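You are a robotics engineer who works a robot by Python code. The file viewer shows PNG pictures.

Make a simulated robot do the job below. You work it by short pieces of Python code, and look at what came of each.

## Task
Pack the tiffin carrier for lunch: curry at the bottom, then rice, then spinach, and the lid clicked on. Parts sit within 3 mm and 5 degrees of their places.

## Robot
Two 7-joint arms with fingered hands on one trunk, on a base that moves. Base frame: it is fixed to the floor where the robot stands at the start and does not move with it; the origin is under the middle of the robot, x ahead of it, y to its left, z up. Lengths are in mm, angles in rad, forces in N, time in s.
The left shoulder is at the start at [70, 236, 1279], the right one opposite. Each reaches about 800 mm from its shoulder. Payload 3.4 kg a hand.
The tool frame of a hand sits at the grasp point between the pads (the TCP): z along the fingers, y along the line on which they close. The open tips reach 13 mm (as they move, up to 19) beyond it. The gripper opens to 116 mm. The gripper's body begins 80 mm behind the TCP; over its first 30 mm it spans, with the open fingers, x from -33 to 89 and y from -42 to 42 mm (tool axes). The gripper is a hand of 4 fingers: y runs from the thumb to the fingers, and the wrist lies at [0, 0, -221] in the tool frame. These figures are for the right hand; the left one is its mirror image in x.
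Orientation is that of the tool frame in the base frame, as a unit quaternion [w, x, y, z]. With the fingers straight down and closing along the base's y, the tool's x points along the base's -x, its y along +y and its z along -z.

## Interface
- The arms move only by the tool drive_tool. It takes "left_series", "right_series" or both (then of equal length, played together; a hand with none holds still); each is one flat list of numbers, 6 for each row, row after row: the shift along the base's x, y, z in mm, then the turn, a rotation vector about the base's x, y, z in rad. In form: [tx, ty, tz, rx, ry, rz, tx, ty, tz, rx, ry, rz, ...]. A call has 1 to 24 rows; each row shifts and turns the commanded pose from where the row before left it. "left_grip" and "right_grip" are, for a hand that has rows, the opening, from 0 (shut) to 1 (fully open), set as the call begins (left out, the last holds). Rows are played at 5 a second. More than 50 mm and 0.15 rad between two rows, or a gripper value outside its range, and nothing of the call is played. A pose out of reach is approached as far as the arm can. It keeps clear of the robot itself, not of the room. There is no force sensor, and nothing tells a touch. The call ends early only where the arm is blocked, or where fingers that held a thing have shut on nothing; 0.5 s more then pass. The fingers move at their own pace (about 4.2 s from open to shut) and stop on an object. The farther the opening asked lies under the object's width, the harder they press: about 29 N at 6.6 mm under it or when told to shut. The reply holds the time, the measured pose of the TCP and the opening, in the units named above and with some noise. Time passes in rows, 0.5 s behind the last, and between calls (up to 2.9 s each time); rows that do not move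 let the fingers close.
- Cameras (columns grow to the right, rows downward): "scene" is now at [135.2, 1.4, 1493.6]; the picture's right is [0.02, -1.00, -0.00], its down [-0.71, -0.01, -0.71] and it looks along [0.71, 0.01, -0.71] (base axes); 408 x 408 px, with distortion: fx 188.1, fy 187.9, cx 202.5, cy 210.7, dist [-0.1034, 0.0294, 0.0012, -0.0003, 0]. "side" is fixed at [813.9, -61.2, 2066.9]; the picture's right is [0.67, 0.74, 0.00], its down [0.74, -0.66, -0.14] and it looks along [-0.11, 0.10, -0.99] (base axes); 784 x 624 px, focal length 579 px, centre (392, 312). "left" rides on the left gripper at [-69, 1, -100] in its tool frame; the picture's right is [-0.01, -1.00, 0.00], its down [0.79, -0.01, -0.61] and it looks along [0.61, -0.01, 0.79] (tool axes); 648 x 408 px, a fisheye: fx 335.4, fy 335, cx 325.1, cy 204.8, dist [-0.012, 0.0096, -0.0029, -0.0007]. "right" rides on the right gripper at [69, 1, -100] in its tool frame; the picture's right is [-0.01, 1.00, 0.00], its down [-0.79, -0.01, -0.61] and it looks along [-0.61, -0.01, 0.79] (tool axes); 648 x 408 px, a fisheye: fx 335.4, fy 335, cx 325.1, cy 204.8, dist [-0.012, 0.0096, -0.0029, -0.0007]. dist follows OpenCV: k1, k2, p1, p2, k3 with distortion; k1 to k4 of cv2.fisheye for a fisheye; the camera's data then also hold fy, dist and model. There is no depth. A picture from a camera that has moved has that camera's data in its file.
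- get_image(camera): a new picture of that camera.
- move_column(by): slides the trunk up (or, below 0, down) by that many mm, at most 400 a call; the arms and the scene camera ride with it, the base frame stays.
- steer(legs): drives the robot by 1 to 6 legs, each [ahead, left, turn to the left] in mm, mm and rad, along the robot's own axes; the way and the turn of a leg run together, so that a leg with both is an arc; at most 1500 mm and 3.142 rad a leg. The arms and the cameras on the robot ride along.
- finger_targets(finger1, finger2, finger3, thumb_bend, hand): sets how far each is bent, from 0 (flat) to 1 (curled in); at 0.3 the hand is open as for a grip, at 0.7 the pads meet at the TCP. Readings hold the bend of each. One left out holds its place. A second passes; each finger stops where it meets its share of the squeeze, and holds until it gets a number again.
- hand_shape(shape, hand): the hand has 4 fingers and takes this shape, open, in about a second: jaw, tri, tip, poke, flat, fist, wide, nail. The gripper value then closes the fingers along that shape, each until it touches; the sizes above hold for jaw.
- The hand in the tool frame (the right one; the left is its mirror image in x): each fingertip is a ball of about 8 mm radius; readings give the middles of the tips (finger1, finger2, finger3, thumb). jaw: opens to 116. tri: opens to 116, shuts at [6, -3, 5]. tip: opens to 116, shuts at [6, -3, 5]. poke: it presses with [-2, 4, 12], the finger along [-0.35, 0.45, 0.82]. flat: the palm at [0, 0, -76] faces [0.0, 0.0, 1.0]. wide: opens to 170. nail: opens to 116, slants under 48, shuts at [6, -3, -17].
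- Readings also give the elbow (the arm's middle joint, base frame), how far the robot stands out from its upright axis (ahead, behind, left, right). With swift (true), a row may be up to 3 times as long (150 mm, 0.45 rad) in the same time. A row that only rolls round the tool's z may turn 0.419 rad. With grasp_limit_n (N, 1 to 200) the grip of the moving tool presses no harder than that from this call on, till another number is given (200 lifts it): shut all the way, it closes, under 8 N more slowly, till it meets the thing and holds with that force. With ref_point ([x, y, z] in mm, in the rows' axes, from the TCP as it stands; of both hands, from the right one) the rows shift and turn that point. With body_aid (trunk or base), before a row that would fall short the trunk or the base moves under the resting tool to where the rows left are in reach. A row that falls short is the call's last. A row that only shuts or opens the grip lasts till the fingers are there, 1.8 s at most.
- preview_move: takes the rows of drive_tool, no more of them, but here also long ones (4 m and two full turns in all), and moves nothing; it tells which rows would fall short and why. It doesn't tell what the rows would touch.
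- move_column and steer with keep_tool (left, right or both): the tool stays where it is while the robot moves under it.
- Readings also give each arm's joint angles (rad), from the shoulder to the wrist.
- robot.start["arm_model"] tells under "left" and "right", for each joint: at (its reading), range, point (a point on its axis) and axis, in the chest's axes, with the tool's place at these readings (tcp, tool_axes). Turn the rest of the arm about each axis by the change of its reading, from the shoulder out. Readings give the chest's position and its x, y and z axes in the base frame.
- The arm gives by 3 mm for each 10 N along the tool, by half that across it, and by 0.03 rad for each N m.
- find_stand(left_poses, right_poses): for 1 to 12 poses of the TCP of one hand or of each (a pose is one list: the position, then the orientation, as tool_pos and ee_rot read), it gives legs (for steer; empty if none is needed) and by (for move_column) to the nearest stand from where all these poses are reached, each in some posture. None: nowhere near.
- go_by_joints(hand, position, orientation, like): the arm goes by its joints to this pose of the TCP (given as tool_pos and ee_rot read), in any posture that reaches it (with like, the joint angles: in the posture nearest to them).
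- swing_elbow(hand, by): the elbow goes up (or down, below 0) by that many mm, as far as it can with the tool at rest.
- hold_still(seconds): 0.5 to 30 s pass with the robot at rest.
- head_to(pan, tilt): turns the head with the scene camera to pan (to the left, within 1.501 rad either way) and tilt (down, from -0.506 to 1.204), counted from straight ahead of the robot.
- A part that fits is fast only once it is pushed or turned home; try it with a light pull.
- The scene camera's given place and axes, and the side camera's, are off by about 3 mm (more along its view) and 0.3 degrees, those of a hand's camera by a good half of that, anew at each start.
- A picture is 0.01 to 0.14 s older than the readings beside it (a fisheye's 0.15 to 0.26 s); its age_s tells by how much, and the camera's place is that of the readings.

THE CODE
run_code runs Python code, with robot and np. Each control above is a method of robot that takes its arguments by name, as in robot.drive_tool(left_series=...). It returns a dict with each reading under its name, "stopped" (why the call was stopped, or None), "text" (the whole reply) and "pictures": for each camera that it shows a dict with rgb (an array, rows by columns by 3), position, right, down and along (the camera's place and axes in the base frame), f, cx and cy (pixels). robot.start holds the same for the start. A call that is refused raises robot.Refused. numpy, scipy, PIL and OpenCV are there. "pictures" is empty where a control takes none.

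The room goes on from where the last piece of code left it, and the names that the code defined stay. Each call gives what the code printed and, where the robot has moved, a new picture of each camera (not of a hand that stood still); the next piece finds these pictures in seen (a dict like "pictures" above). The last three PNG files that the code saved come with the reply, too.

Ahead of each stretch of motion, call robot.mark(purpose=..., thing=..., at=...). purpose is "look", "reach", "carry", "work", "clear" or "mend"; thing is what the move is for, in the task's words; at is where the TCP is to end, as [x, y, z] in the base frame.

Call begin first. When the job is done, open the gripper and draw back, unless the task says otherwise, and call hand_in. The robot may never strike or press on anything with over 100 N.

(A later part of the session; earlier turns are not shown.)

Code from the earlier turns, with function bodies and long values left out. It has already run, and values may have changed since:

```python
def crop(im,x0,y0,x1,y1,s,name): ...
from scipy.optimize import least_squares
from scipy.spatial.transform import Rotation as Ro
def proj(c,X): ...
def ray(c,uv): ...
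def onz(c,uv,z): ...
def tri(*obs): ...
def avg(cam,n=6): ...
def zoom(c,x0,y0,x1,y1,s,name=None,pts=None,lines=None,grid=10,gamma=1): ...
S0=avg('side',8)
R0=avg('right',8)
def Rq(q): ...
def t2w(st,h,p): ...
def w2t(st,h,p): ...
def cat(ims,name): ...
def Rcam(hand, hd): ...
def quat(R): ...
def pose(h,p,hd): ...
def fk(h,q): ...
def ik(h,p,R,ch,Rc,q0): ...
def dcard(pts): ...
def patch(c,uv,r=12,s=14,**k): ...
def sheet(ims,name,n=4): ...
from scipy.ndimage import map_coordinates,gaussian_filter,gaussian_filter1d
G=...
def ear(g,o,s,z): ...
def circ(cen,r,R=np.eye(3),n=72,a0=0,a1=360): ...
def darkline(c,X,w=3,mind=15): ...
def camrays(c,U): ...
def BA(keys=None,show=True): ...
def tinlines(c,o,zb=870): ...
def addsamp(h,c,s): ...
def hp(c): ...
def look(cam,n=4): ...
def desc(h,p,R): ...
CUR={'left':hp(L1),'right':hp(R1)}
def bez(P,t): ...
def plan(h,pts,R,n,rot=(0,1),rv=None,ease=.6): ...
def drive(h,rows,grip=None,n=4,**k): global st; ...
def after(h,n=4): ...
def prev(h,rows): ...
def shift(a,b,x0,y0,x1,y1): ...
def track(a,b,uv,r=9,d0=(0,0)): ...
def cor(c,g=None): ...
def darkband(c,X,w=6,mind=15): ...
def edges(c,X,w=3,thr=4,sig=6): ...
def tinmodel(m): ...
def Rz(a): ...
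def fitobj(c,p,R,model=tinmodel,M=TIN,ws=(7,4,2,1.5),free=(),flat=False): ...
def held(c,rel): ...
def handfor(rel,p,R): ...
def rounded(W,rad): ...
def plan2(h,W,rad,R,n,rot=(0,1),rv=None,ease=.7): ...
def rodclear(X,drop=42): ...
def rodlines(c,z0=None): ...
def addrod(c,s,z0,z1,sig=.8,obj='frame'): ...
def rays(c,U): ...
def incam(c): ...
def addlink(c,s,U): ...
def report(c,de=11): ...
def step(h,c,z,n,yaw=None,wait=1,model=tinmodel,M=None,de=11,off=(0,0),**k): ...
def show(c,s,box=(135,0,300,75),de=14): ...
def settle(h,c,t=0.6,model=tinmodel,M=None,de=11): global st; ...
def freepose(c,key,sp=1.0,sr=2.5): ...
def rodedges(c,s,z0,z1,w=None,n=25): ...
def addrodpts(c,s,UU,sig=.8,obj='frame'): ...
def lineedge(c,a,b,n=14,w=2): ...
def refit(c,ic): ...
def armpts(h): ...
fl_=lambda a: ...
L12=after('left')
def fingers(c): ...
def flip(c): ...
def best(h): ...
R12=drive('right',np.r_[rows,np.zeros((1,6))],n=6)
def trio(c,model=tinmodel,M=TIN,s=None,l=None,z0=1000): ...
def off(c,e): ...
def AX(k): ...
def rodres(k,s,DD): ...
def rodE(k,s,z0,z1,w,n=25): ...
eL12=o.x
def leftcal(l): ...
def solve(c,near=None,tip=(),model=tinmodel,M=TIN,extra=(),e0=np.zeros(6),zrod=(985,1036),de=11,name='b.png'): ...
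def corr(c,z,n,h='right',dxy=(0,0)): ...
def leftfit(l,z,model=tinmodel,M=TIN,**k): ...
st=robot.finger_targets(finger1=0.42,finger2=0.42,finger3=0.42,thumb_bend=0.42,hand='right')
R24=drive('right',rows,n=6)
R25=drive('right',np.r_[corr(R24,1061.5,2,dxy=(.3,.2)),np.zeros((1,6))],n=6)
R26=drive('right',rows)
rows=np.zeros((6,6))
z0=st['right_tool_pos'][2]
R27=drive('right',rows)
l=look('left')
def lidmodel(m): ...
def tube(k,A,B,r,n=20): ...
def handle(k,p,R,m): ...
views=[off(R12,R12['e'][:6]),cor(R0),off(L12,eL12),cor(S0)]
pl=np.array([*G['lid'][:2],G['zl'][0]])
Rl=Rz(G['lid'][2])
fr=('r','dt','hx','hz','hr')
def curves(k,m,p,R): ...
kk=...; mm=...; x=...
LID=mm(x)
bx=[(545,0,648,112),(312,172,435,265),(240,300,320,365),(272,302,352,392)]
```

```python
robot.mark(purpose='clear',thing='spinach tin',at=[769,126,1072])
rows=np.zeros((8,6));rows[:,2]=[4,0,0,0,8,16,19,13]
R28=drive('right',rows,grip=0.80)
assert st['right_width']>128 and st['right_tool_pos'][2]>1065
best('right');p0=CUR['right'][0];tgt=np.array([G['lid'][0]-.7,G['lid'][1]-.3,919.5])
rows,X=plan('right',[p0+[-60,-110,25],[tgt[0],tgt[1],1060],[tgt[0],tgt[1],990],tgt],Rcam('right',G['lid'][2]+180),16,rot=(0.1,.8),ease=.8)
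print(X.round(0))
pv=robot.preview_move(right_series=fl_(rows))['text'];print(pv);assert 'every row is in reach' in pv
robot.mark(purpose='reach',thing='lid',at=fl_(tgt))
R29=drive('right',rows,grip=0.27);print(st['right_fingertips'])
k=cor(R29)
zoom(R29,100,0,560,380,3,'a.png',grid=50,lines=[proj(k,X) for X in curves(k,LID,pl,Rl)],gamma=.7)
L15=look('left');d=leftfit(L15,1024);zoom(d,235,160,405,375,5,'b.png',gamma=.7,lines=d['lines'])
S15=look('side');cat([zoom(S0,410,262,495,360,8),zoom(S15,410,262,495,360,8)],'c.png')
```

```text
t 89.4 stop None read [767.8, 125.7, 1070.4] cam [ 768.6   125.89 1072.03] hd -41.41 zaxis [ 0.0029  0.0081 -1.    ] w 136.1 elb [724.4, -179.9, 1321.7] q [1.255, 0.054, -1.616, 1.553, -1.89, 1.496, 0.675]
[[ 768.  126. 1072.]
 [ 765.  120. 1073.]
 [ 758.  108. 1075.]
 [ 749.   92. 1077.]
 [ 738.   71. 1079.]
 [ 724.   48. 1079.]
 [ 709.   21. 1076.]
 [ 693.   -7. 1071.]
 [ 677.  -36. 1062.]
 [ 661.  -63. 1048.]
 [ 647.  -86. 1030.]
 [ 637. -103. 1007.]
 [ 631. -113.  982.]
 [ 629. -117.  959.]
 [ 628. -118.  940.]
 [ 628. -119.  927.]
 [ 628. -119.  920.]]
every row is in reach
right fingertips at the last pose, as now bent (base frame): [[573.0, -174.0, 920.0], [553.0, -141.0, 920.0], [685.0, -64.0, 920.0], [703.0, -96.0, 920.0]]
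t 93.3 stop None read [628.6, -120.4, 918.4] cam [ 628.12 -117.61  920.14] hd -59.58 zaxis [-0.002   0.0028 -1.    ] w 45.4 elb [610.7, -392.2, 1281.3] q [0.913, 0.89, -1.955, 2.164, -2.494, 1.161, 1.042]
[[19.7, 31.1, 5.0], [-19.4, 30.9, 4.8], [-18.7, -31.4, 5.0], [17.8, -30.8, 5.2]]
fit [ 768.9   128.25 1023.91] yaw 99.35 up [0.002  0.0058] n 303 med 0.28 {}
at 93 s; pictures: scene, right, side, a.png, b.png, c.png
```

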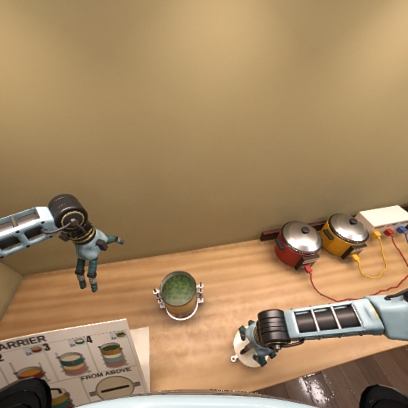

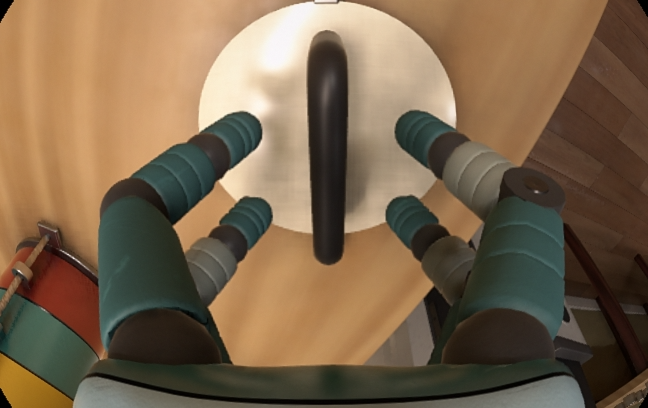

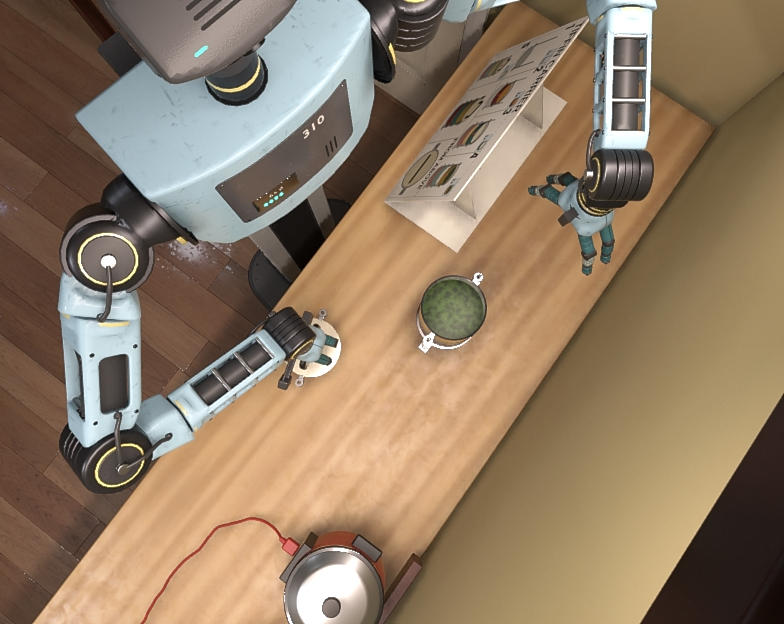

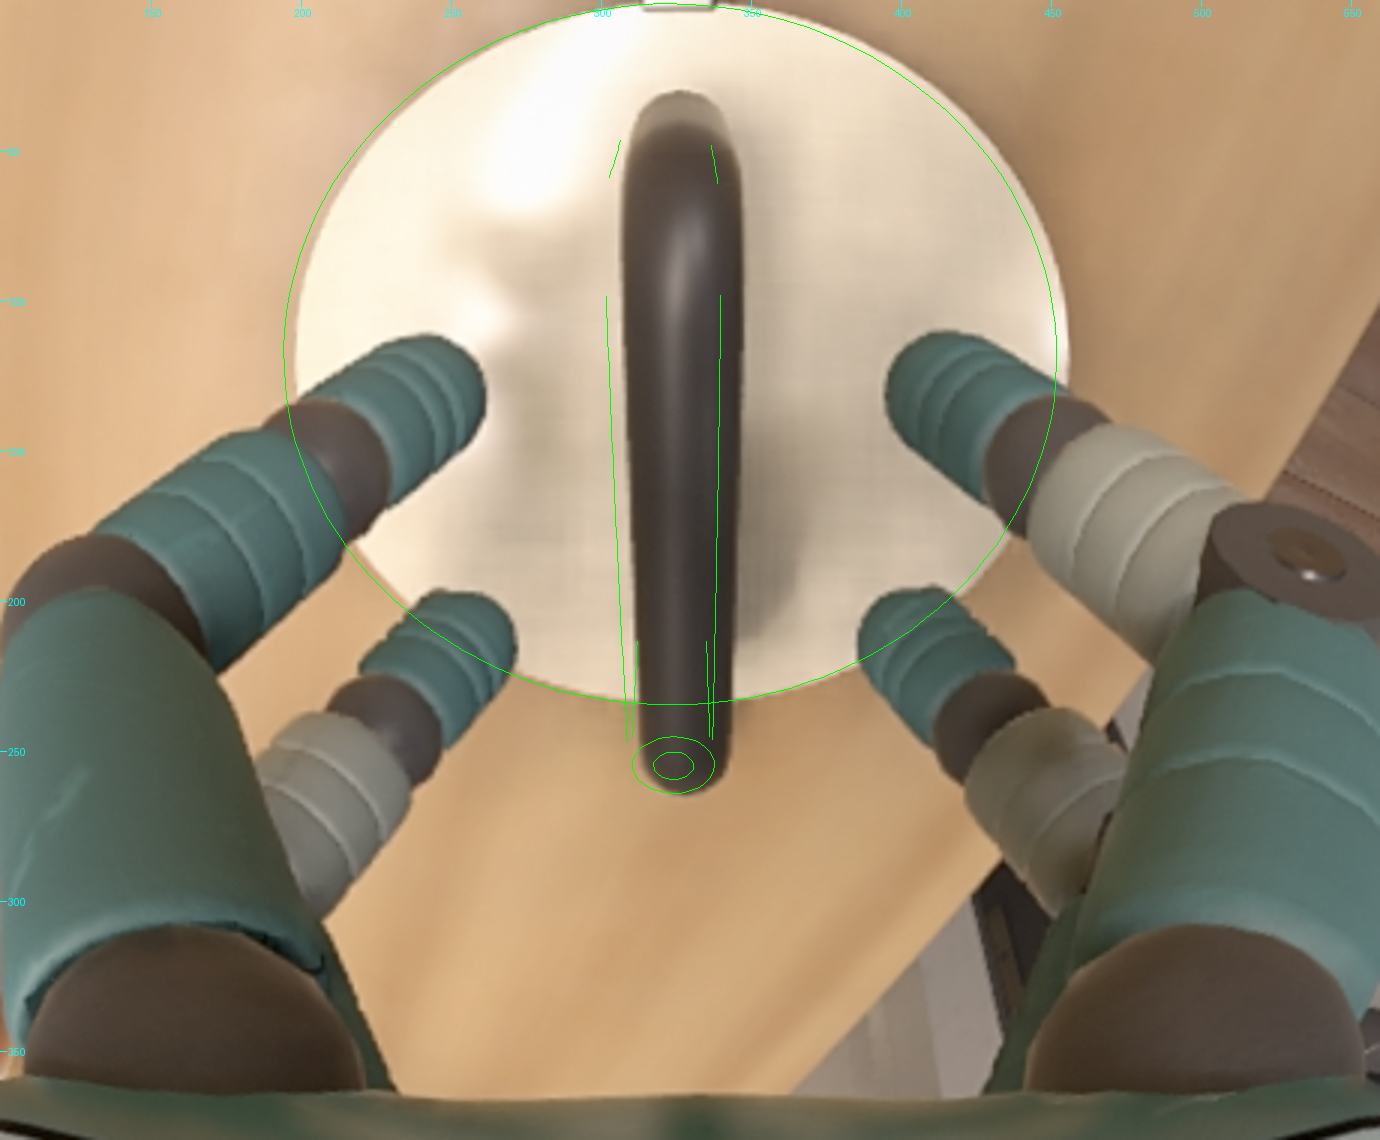

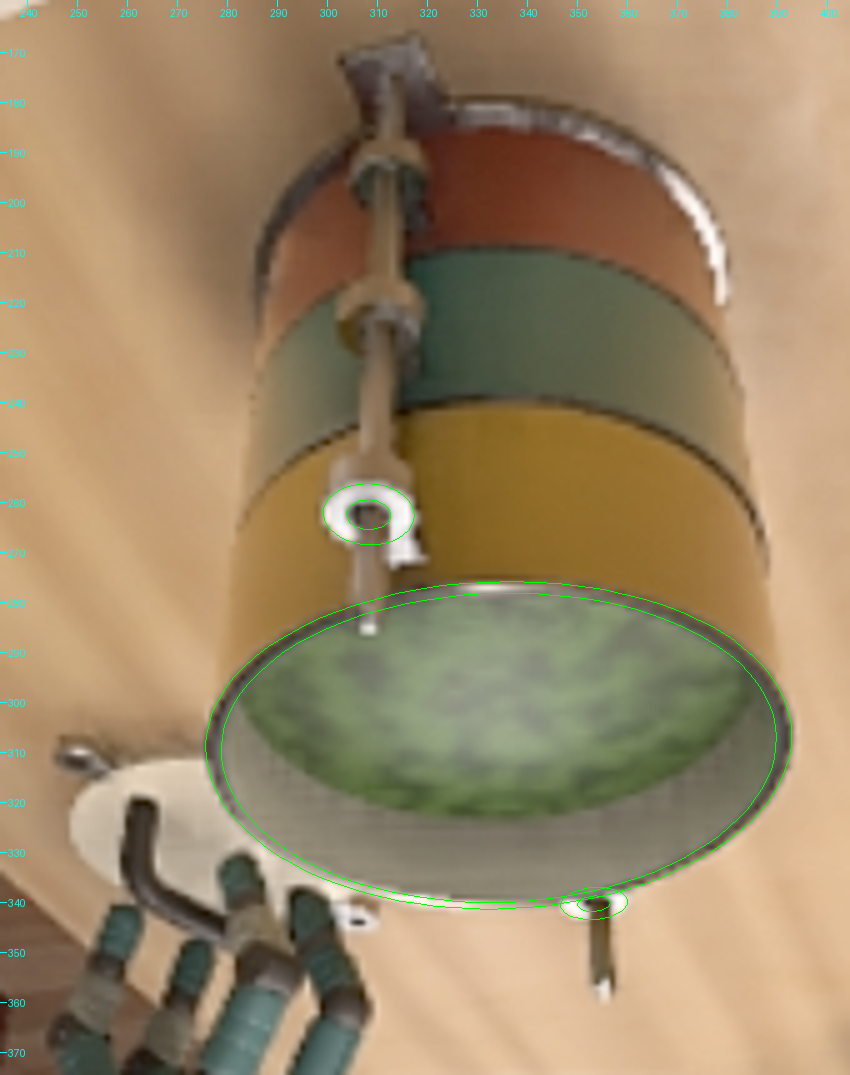

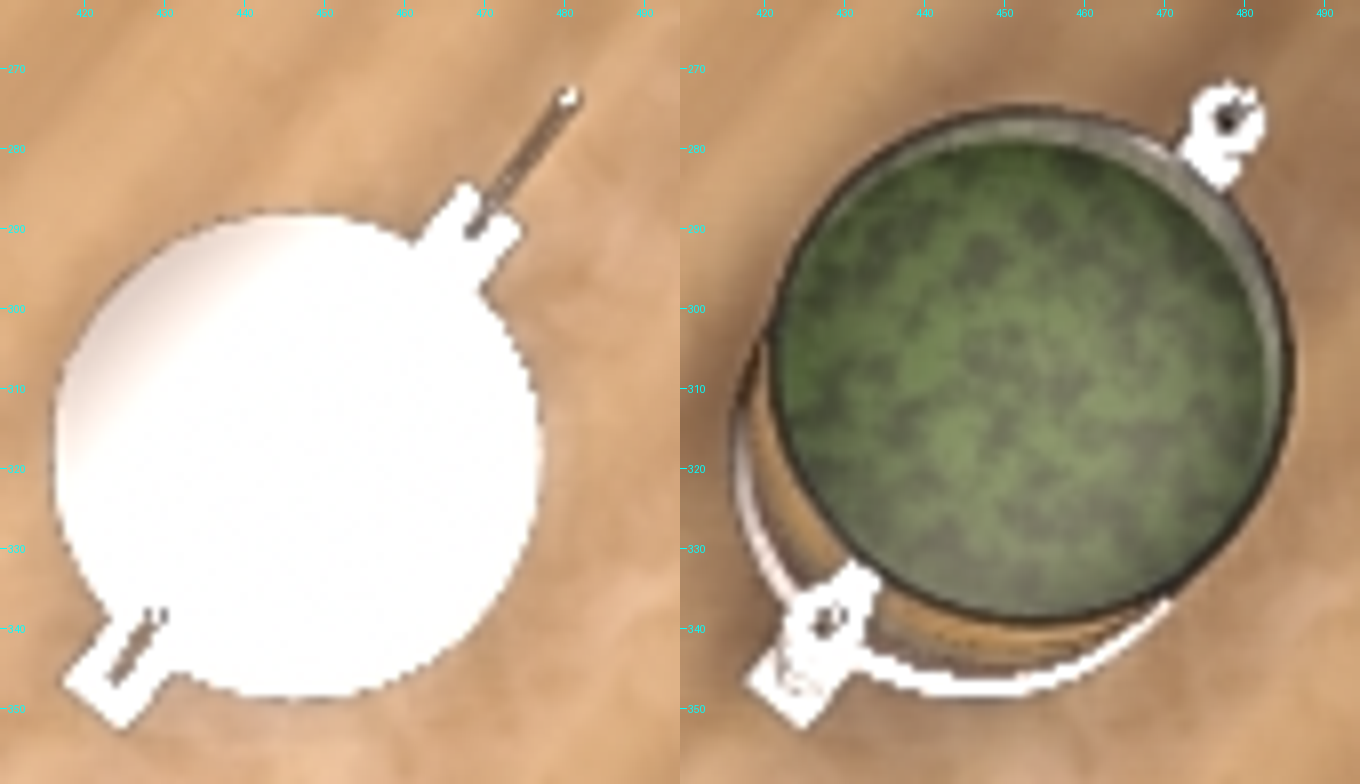

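```python
def lidcurves(k,p,R,m):
    W=lambda v:p+R@np.array(v,float)
    return [p+circ([0,0,-m['dt']],m['r'],n=180)@R.T]+tube(k,W([-32,0,m['hz']]),W([32,0,m['hz']]),m['hr'],50)
def fitlid(c,p,R,ws=(10,7,4,2,1.5),free=(),flat=False):
    k=cor(c);m=dict(LID);p=np.array(p,float)
    for w in ws:
        E_=[edges(k,X,w,thr=3) for X in lidcurves(k,p,R,m)]
        Q=np.array([e[1] for L in E_ for e in L]);N=np.array([e[2] for L in E_ for e in L])
        def f(x):
            m2={**m,**{a:m[a]+b for a,b in zip(free,x[6:])}}
            X=np.concatenate([Y[[e[0] for e in L]].reshape(-1,3) for Y,L in zip(lidcurves(k,p+x[:3],Ro.from_rotvec(x[3:6]/100).as_matrix()@R,m2),E_)])
            return np.r_[((proj(k,X)-Q)*N).sum(1),np.repeat(x[3:5],60)*(30 if flat else (1 if w>3 else 0))]
        o=least_squares(f,np.zeros(6+len(free)),loss='cauchy',f_scale=w/5);x=o.x
        p=p+x[:3];R=Ro.from_rotvec(x[3:6]/100).as_matrix()@R
        for a,b in zip(free,x[6:]): m[a]+=b
    c['fit']=(p,R);c['lines']=[proj(k,X) for X in lidcurves(k,p,R,m)];a,b=hp(c);c['rel']=(b.T@(p-a),b.T@R)
    c['bar']=c['rel'][0]+c['rel'][1]@[0,0,m['hz']]
    print('lid',p.round(2),'yaw',np.degrees(np.arctan2(R[1,0],R[0,0])).round(2),'up',R[:2,2].round(4),'n',len(Q),'med',np.median(np.abs(o.fun[:len(Q)])).round(2),{a:round(m[a],2) for a in free},'bar in hand',c['bar'].round(2),c['rel'][1][:,2].round(4))
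    return m
fitlid(R29,pl,Rl,flat=True);fitlid(R29,*R29['fit'],ws=(2,1.5,1.5));m=fitlid(R29,pl,Rl,flat=True,free=('hr',));LID['hr']=m['hr']
d=CUR['right'][1]@(R29['bar']-np.array([0,.3,4.5]));print(d)
rows=np.zeros((3,6));rows[:2,:3]=d/2
R30=drive('right',rows,grip=0.12);print(st['right_fingertips'],st['right_bend']);fitlid(R30,*R29['fit'],flat=True)
k=cor(R30)
def balls(c):
    k=cor(c);a,b=hp(c);out=[]
    for t in a+np.array(c['st']['right_fingertips'])@b.T:
        d=t-k['position'];d/=np.linalg.norm(d);u=np.cross(d,[0,0,1]);u/=np.linalg.norm(u);out.append(proj(k,circ(t,8,np.c_[u,np.cross(d,u),d])))
    return out
zoom(R30,100,0,560,380,3,'a.png',grid=50,lines=R30['lines']+balls(R30),gamma=.7)
```

```text
lid [ 627.25 -119.64  884.83] yaw 121.23 up [-0.  0.] n 237 med 0.23 {} bar in hand [ 1.31  1.77 -0.96] [-3.5e-03  3.0e-04 -1.0e+00]
lid [ 627.28 -119.64  884.85] yaw 121.3 up [-0.0002 -0.    ] n 233 med 0.21 {} bar in hand [ 1.31  1.76 -0.98] [-3.6e-03  5.0e-04 -1.0e+00]
lid [ 627.22 -119.68  884.8 ] yaw 120.35 up [-0. -0.] n 247 med 0.2 {'hr': np.float64(6.28)} bar in hand [ 1.32  1.82 -0.94] [-3.5e-03  3.0e-04 -1.0e+00]
[-0.63138452 -1.9259527   5.43306704]
t 95.0 stop None read [627.2, -121.6, 925.4] cam [ 627.95 -119.21  925.7 ] hd -59.62 zaxis [-1.0e-04  1.6e-03 -1.0e+00] w 20.5 elb [607.4, -393.7, 1284.9] q [0.92, 0.909, -1.953, 2.189, -2.491, 1.169, 1.038]
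[[19.2, 19.0, 5.2], [-18.9, 17.3, 5.1], [-19.1, -18.4, 5.0], [18.4, -18.0, 5.3]] [0.63, 0.63, 0.63, 0.63]
lid [ 626.02 -119.86  884.95] yaw 120.86 up [-0. -0.] n 250 med 0.18 {} bar in hand [-0.41  1.99  4.48] [-1.4e-03 -7.0e-04 -1.0e+00]
at 95 s; pictures: scene, right, side, a.png
```

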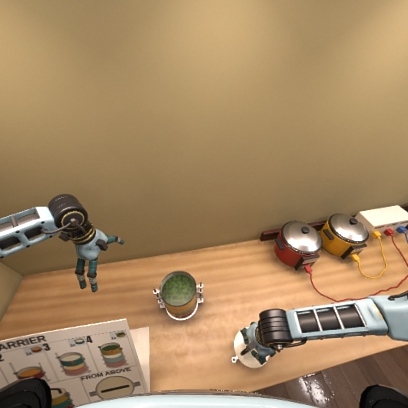

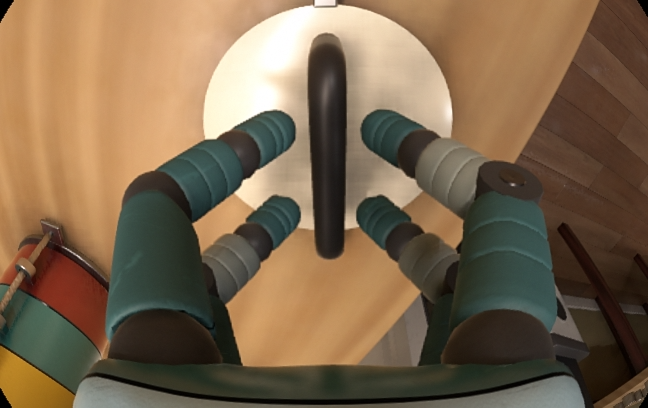

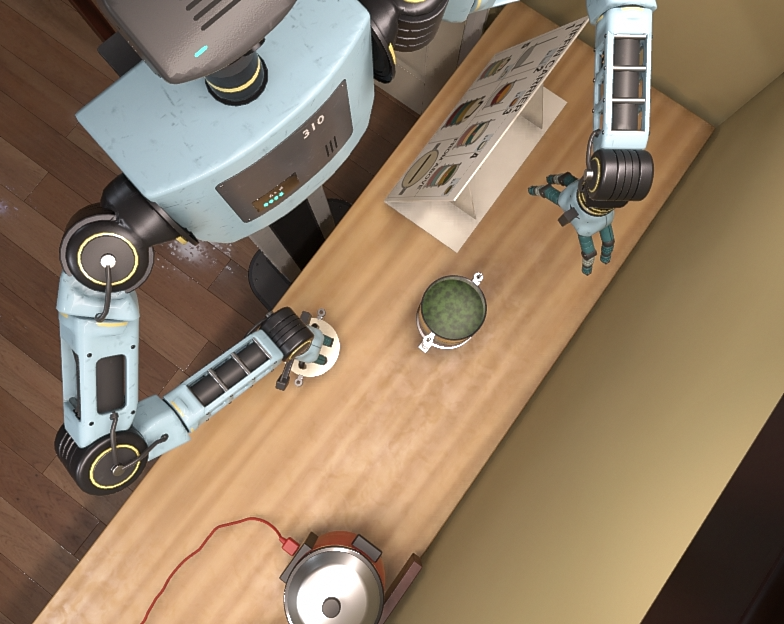

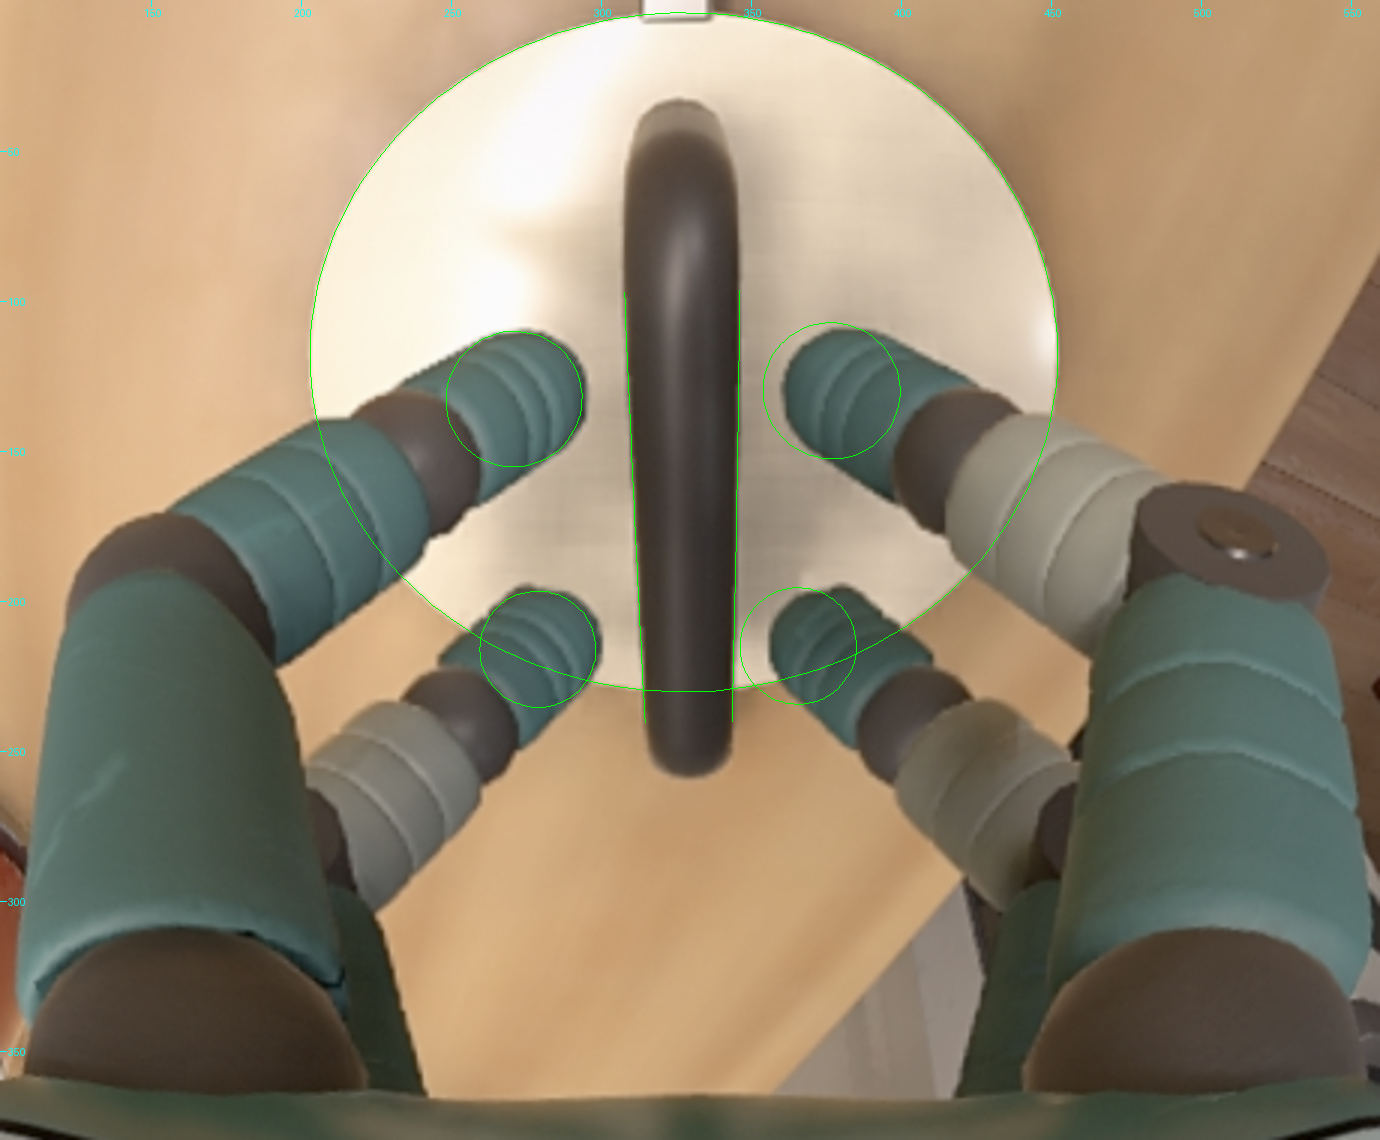

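```python
R31=drive('right',np.zeros((1,6)),grip=0.0);print(st['right_fingertips'],st['right_bend']);fitlid(R31,*R30['fit'])
assert 6<st['right_width']<14
robot.mark(purpose='carry',thing='lid',at=[770,127,1075])
rows=np.zeros((3,6));rows[:,2]=[5,7,8]
R32=drive('right',rows);print(st['right_fingertips'],st['right_bend']);fitlid(R32,*held(R32,R31['rel']))
zoom(R32,100,0,560,380,3,'a.png',grid=50,lines=R32['lines'],gamma=.7)
L16=look('left');cat([zoom(L15,235,295,325,378,8,gamma=.7),zoom(L16,235,295,325,378,8,gamma=.7)],'b.png')
```

```text
t 96.2 stop None read [627.2, -121.1, 924.9] cam [ 627.86 -118.76  925.2 ] hd -59.62 zaxis [-0.001  0.001 -1.   ] w 9.7 elb [605.5, -394.0, 1283.0] q [0.918, 0.906, -1.953, 2.185, -2.491, 1.171, 1.038]
[[18.6, 11.2, 3.6], [-18.8, 11.9, 4.1], [-19.2, -9.7, 3.8], [18.6, -10.5, 2.8]] [0.68, 0.67, 0.69, 0.67]
lid [ 625.73 -120.23  885.07] yaw 120.75 up [-0.0014  0.0002] n 231 med 0.17 {} bar in hand [0.16 2.62 3.86] [-0.0023  0.0014 -1.    ]
t 97.3 stop None read [627.8, -121.8, 944.4] cam [ 627.16 -120.04  944.42] hd -59.54 zaxis [-2.0e-04  1.8e-03 -1.0e+00] w 9.8 elb [605.7, -399.8, 1294.1] q [0.944, 0.937, -1.937, 2.253, -2.466, 1.211, 1.037]
[[18.6, 11.2, 3.6], [-18.8, 11.9, 4.1], [-19.2, -9.7, 3.8], [18.6, -10.5, 2.8]] [0.68, 0.67, 0.69, 0.67]
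lid [ 625.61 -121.21  904.45] yaw 120.77 up [-0.0196 -0.0086] n 230 med 0.16 {} bar in hand [0.14 2.69 3.7 ] [-0.0042  0.0205 -0.9998]
at 97 s; pictures: scene, right, side, a.png, b.png
```

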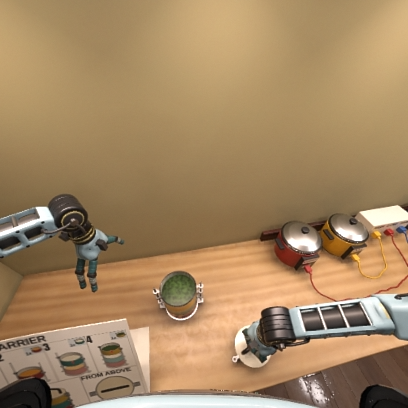

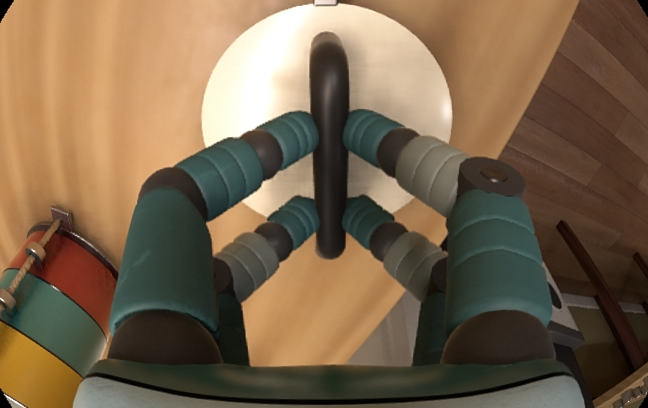

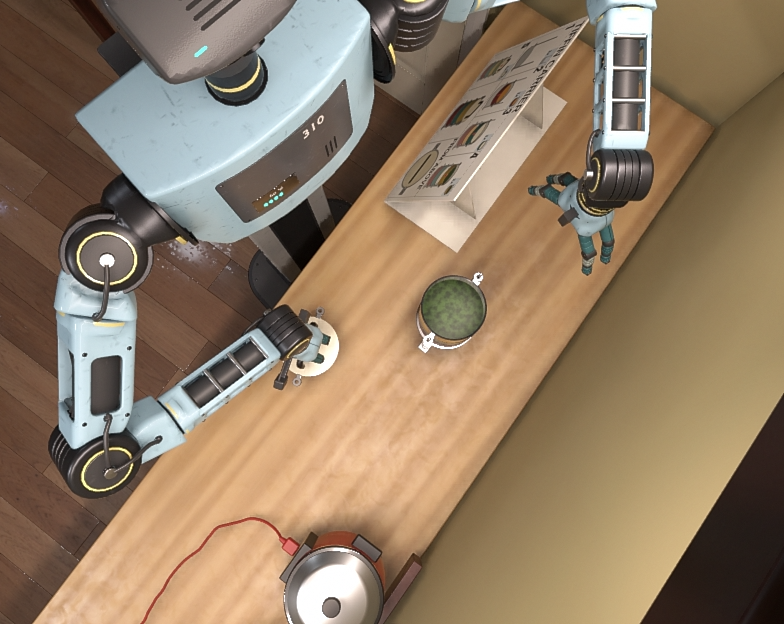

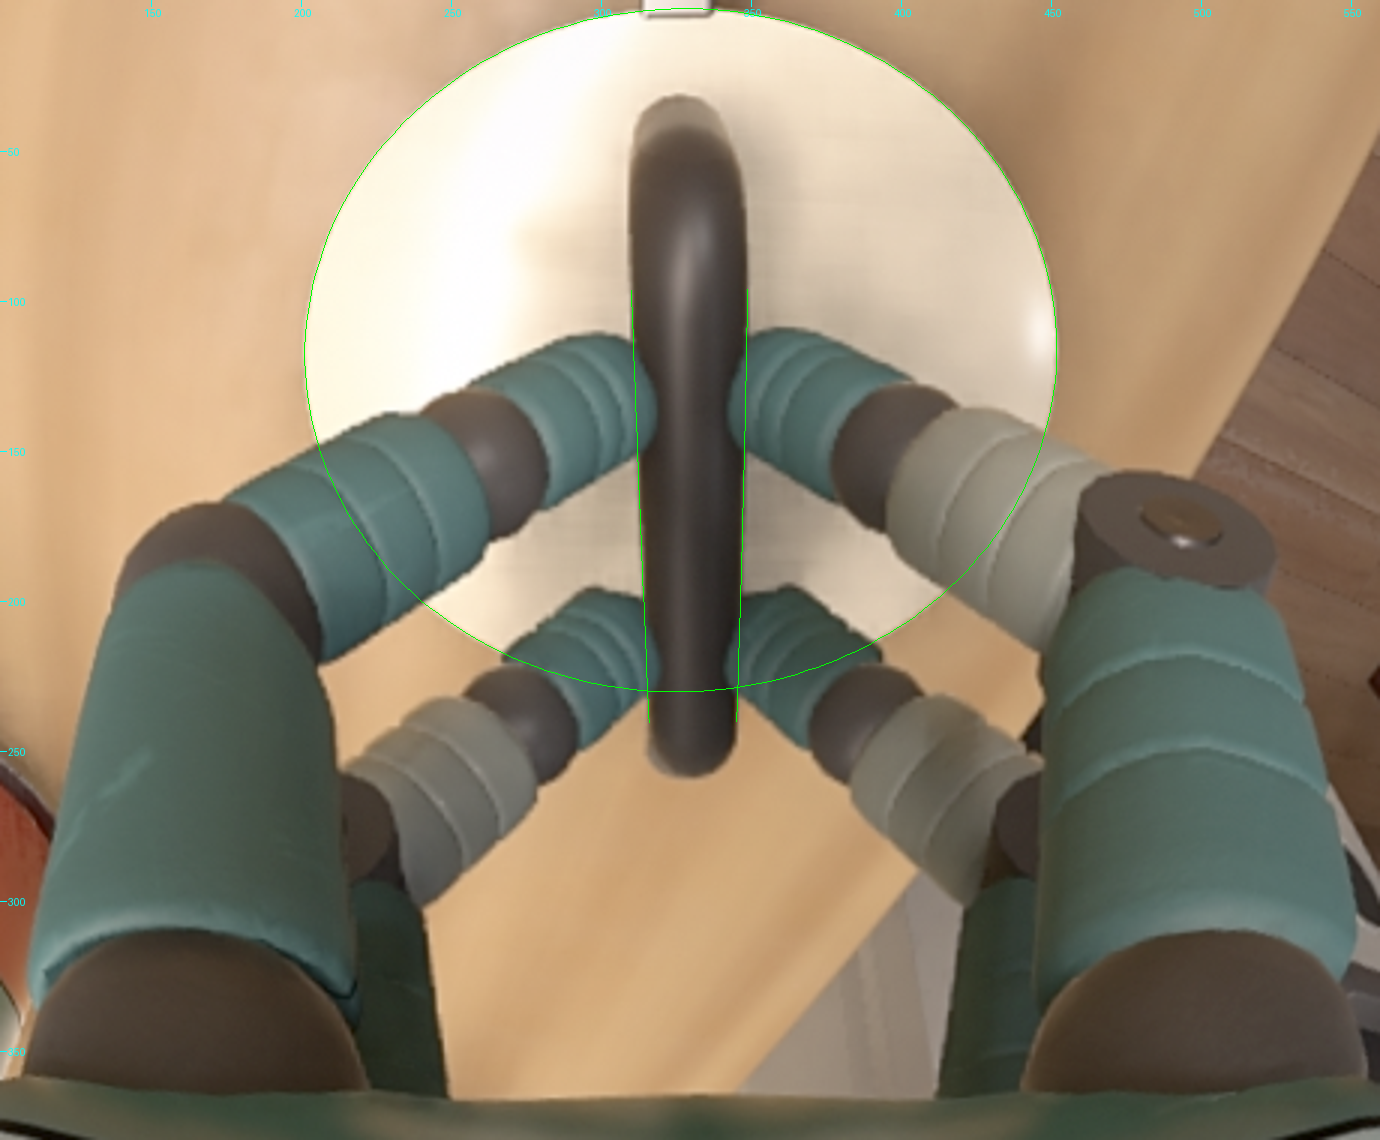

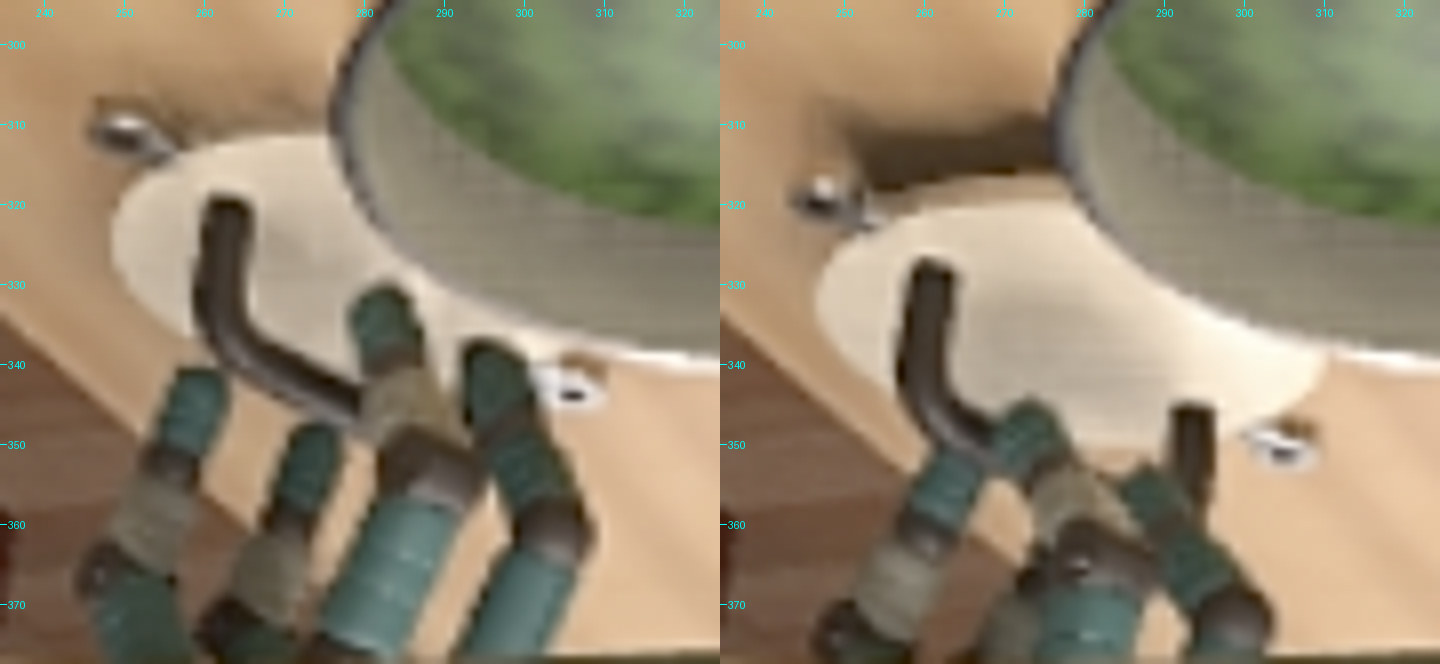

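```python
def bracket(c):
    g=c['rgb'][0:4].astype(float).mean((0,2));xs=np.arange(305,346,.1);pr=gaussian_filter1d(np.interp(xs,np.arange(648),g),5,order=1)
    p,R=c['fit'];k=cor(c);u0=proj(k,p+R@[-61.5,0,-.5])[0][0]
    a=xs[np.argmax(np.abs(pr)*(np.abs(xs-(u0-10.7))<3))];b=xs[np.argmax(np.abs(pr)*(np.abs(xs-(u0+10.7))<3))]
    d=ray(k,((a+b)/2,1.5));X=k['position']+d*((p-.5*R[:,2]-k['position'])@R[:,2])/(d@R[:,2]);v=R.T@(X-p);dy=np.degrees(np.arctan2(-v[1],-v[0]))
    print('bracket',round(a,1),round(b,1),v.round(2),'yaw corr',round(dy,2));return dy
for c in(R29,R30,R31,R32): dy=bracket(c)
s=look('side');k=cor(s);A=onz(k,track(S0,s,(322.1,312.1),4,(-2,0)),904.5);B=onz(k,track(S0,s,(298.5,381.9),4,(-2,0)),904.5);print('side',(A+B)/2,np.degrees(np.arctan2(*(A-B)[1::-1])))
rel=(R32['rel'][0],R32['rel'][1]@Rz(np.clip(dy,-.6,.6)));best('right')
tp,tR=handfor(rel,[G['frame'][0],G['frame'][1]-3,1064],Rz(G['frame'][2]));print(desc('right',tp,tR))
p0=CUR['right'][0];m=tp+(p0-tp)*.72
rows,X=plan2('right',[[p0[0],p0[1],1040],[m[0],m[1],1126],[tp[0],tp[1],1120],tp],[(60,55),(55,60),(30,12)],tR,20,rot=(.1,.85),ease=.85)
print(rodclear(X,52),rows[:,5].sum());pv=robot.preview_move(right_series=fl_(rows))['text'];print(pv);assert 'every row is in reach' in pv
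print(X[6:13].round(0))
R33=drive('right',np.r_[rows,np.zeros((2,6))],n=6)
fitlid(R33,*held(R33,rel));bracket(R33);report(R33,4);R33['s']=look('side');R33['l']=look('left',6)
def lidshow(c,p,R,eL=None):
    l=dict(L12);l['rgb']=c['l']['rgb'];kl=off(l,leftcal(c['l']) if eL is None else eL);ks=cor(c['s'])
    def rl(k):
        out=[]
        for s_ in(1,-1):
            t=ear(G,'frame',s_,'zt');d=t-k['position'];d/=np.linalg.norm(d);a=np.cross(d,[0,0,1]);a/=np.linalg.norm(a);b=np.cross(d,a);out.append(proj(k,circ(t,3,np.c_[a,b,d])))
            for e in(3,-3): out.append(proj(k,[ear(G,'frame',s_,z)+e*a for z in np.linspace(1018,G['zt'][0],30)]))
        return out+[proj(k,X) for X in curves(k,LID,p,R)]
    cat([zoom(l,270,245,400,378,5.5,lines=rl(kl),gamma=.7),zoom(l,285,255,335,315,12,gamma=.7)],'b.png')
    cat([zoom(c['s'],410,258,500,358,8,lines=rl(ks)),zoom(c['s'],410,258,500,358,8)],'c.png')
lidshow(R33,*R33['fit'])
zoom(R33,100,0,560,380,3,'a.png',grid=50,lines=R33['lines'],gamma=.7)
```

```text
bracket 314.5 338.6 [-60.18   0.07  -0.5 ] yaw corr -0.06
bracket 314.2 334.9 [-61.75  -0.35  -0.5 ] yaw corr 0.32
bracket 315.5 337.5 [-61.16  -0.25  -0.5 ] yaw corr 0.24
bracket 314.1 335.7 [-61.14  -0.33  -0.5 ] yaw corr 0.31
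side [ 626.63564523 -119.60978855  904.5       ] 120.78717007749916
[ 773.15  127.   1103.91] hd -81.34 zaxis [-0.0209  0.0011 -0.9998]
max step 30.8 0.031
[17.0, 12.3] -0.3799958106008182
every row is in reach
right fingertips at the last pose, as now bent (base frame): [[765.0, 106.0, 1099.0], [759.0, 144.0, 1099.0], [780.0, 147.0, 1099.0], [786.0, 110.0, 1100.0]]
[[ 632. -112. 1036.]
 [ 638. -102. 1060.]
 [ 648.  -87. 1082.]
 [ 659.  -67. 1102.]
 [ 673.  -44. 1117.]
 [ 688.  -18. 1123.]
 [ 703.    8. 1124.]]
t 101.8 stop None read [773.9, 126.6, 1103.3] cam [ 774.11  127.96 1104.51] hd -81.30 zaxis [-0.0224 -0.0019 -0.9997] w 9.8 elb [728.3, -176.0, 1327.9] q [1.269, 0.04, -1.525, 1.541, -1.854, 1.595, 1.344]
lid [ 771.93  127.52 1064.49] yaw 99.21 up [-0.013 -0.001] n 225 med 0.19 {} bar in hand [0.08 2.61 3.81] [-0.0024  0.0354 -0.9994]
bracket 312.6 333.6 [-61.26  -0.2   -0.5 ] yaw corr 0.19
   eyelet-rod [ 1.64 -1.83 18.43] [ 1.47 -2.04 18.59]
at 102 s; pictures: scene, right, side, b.png, c.png, a.png
```

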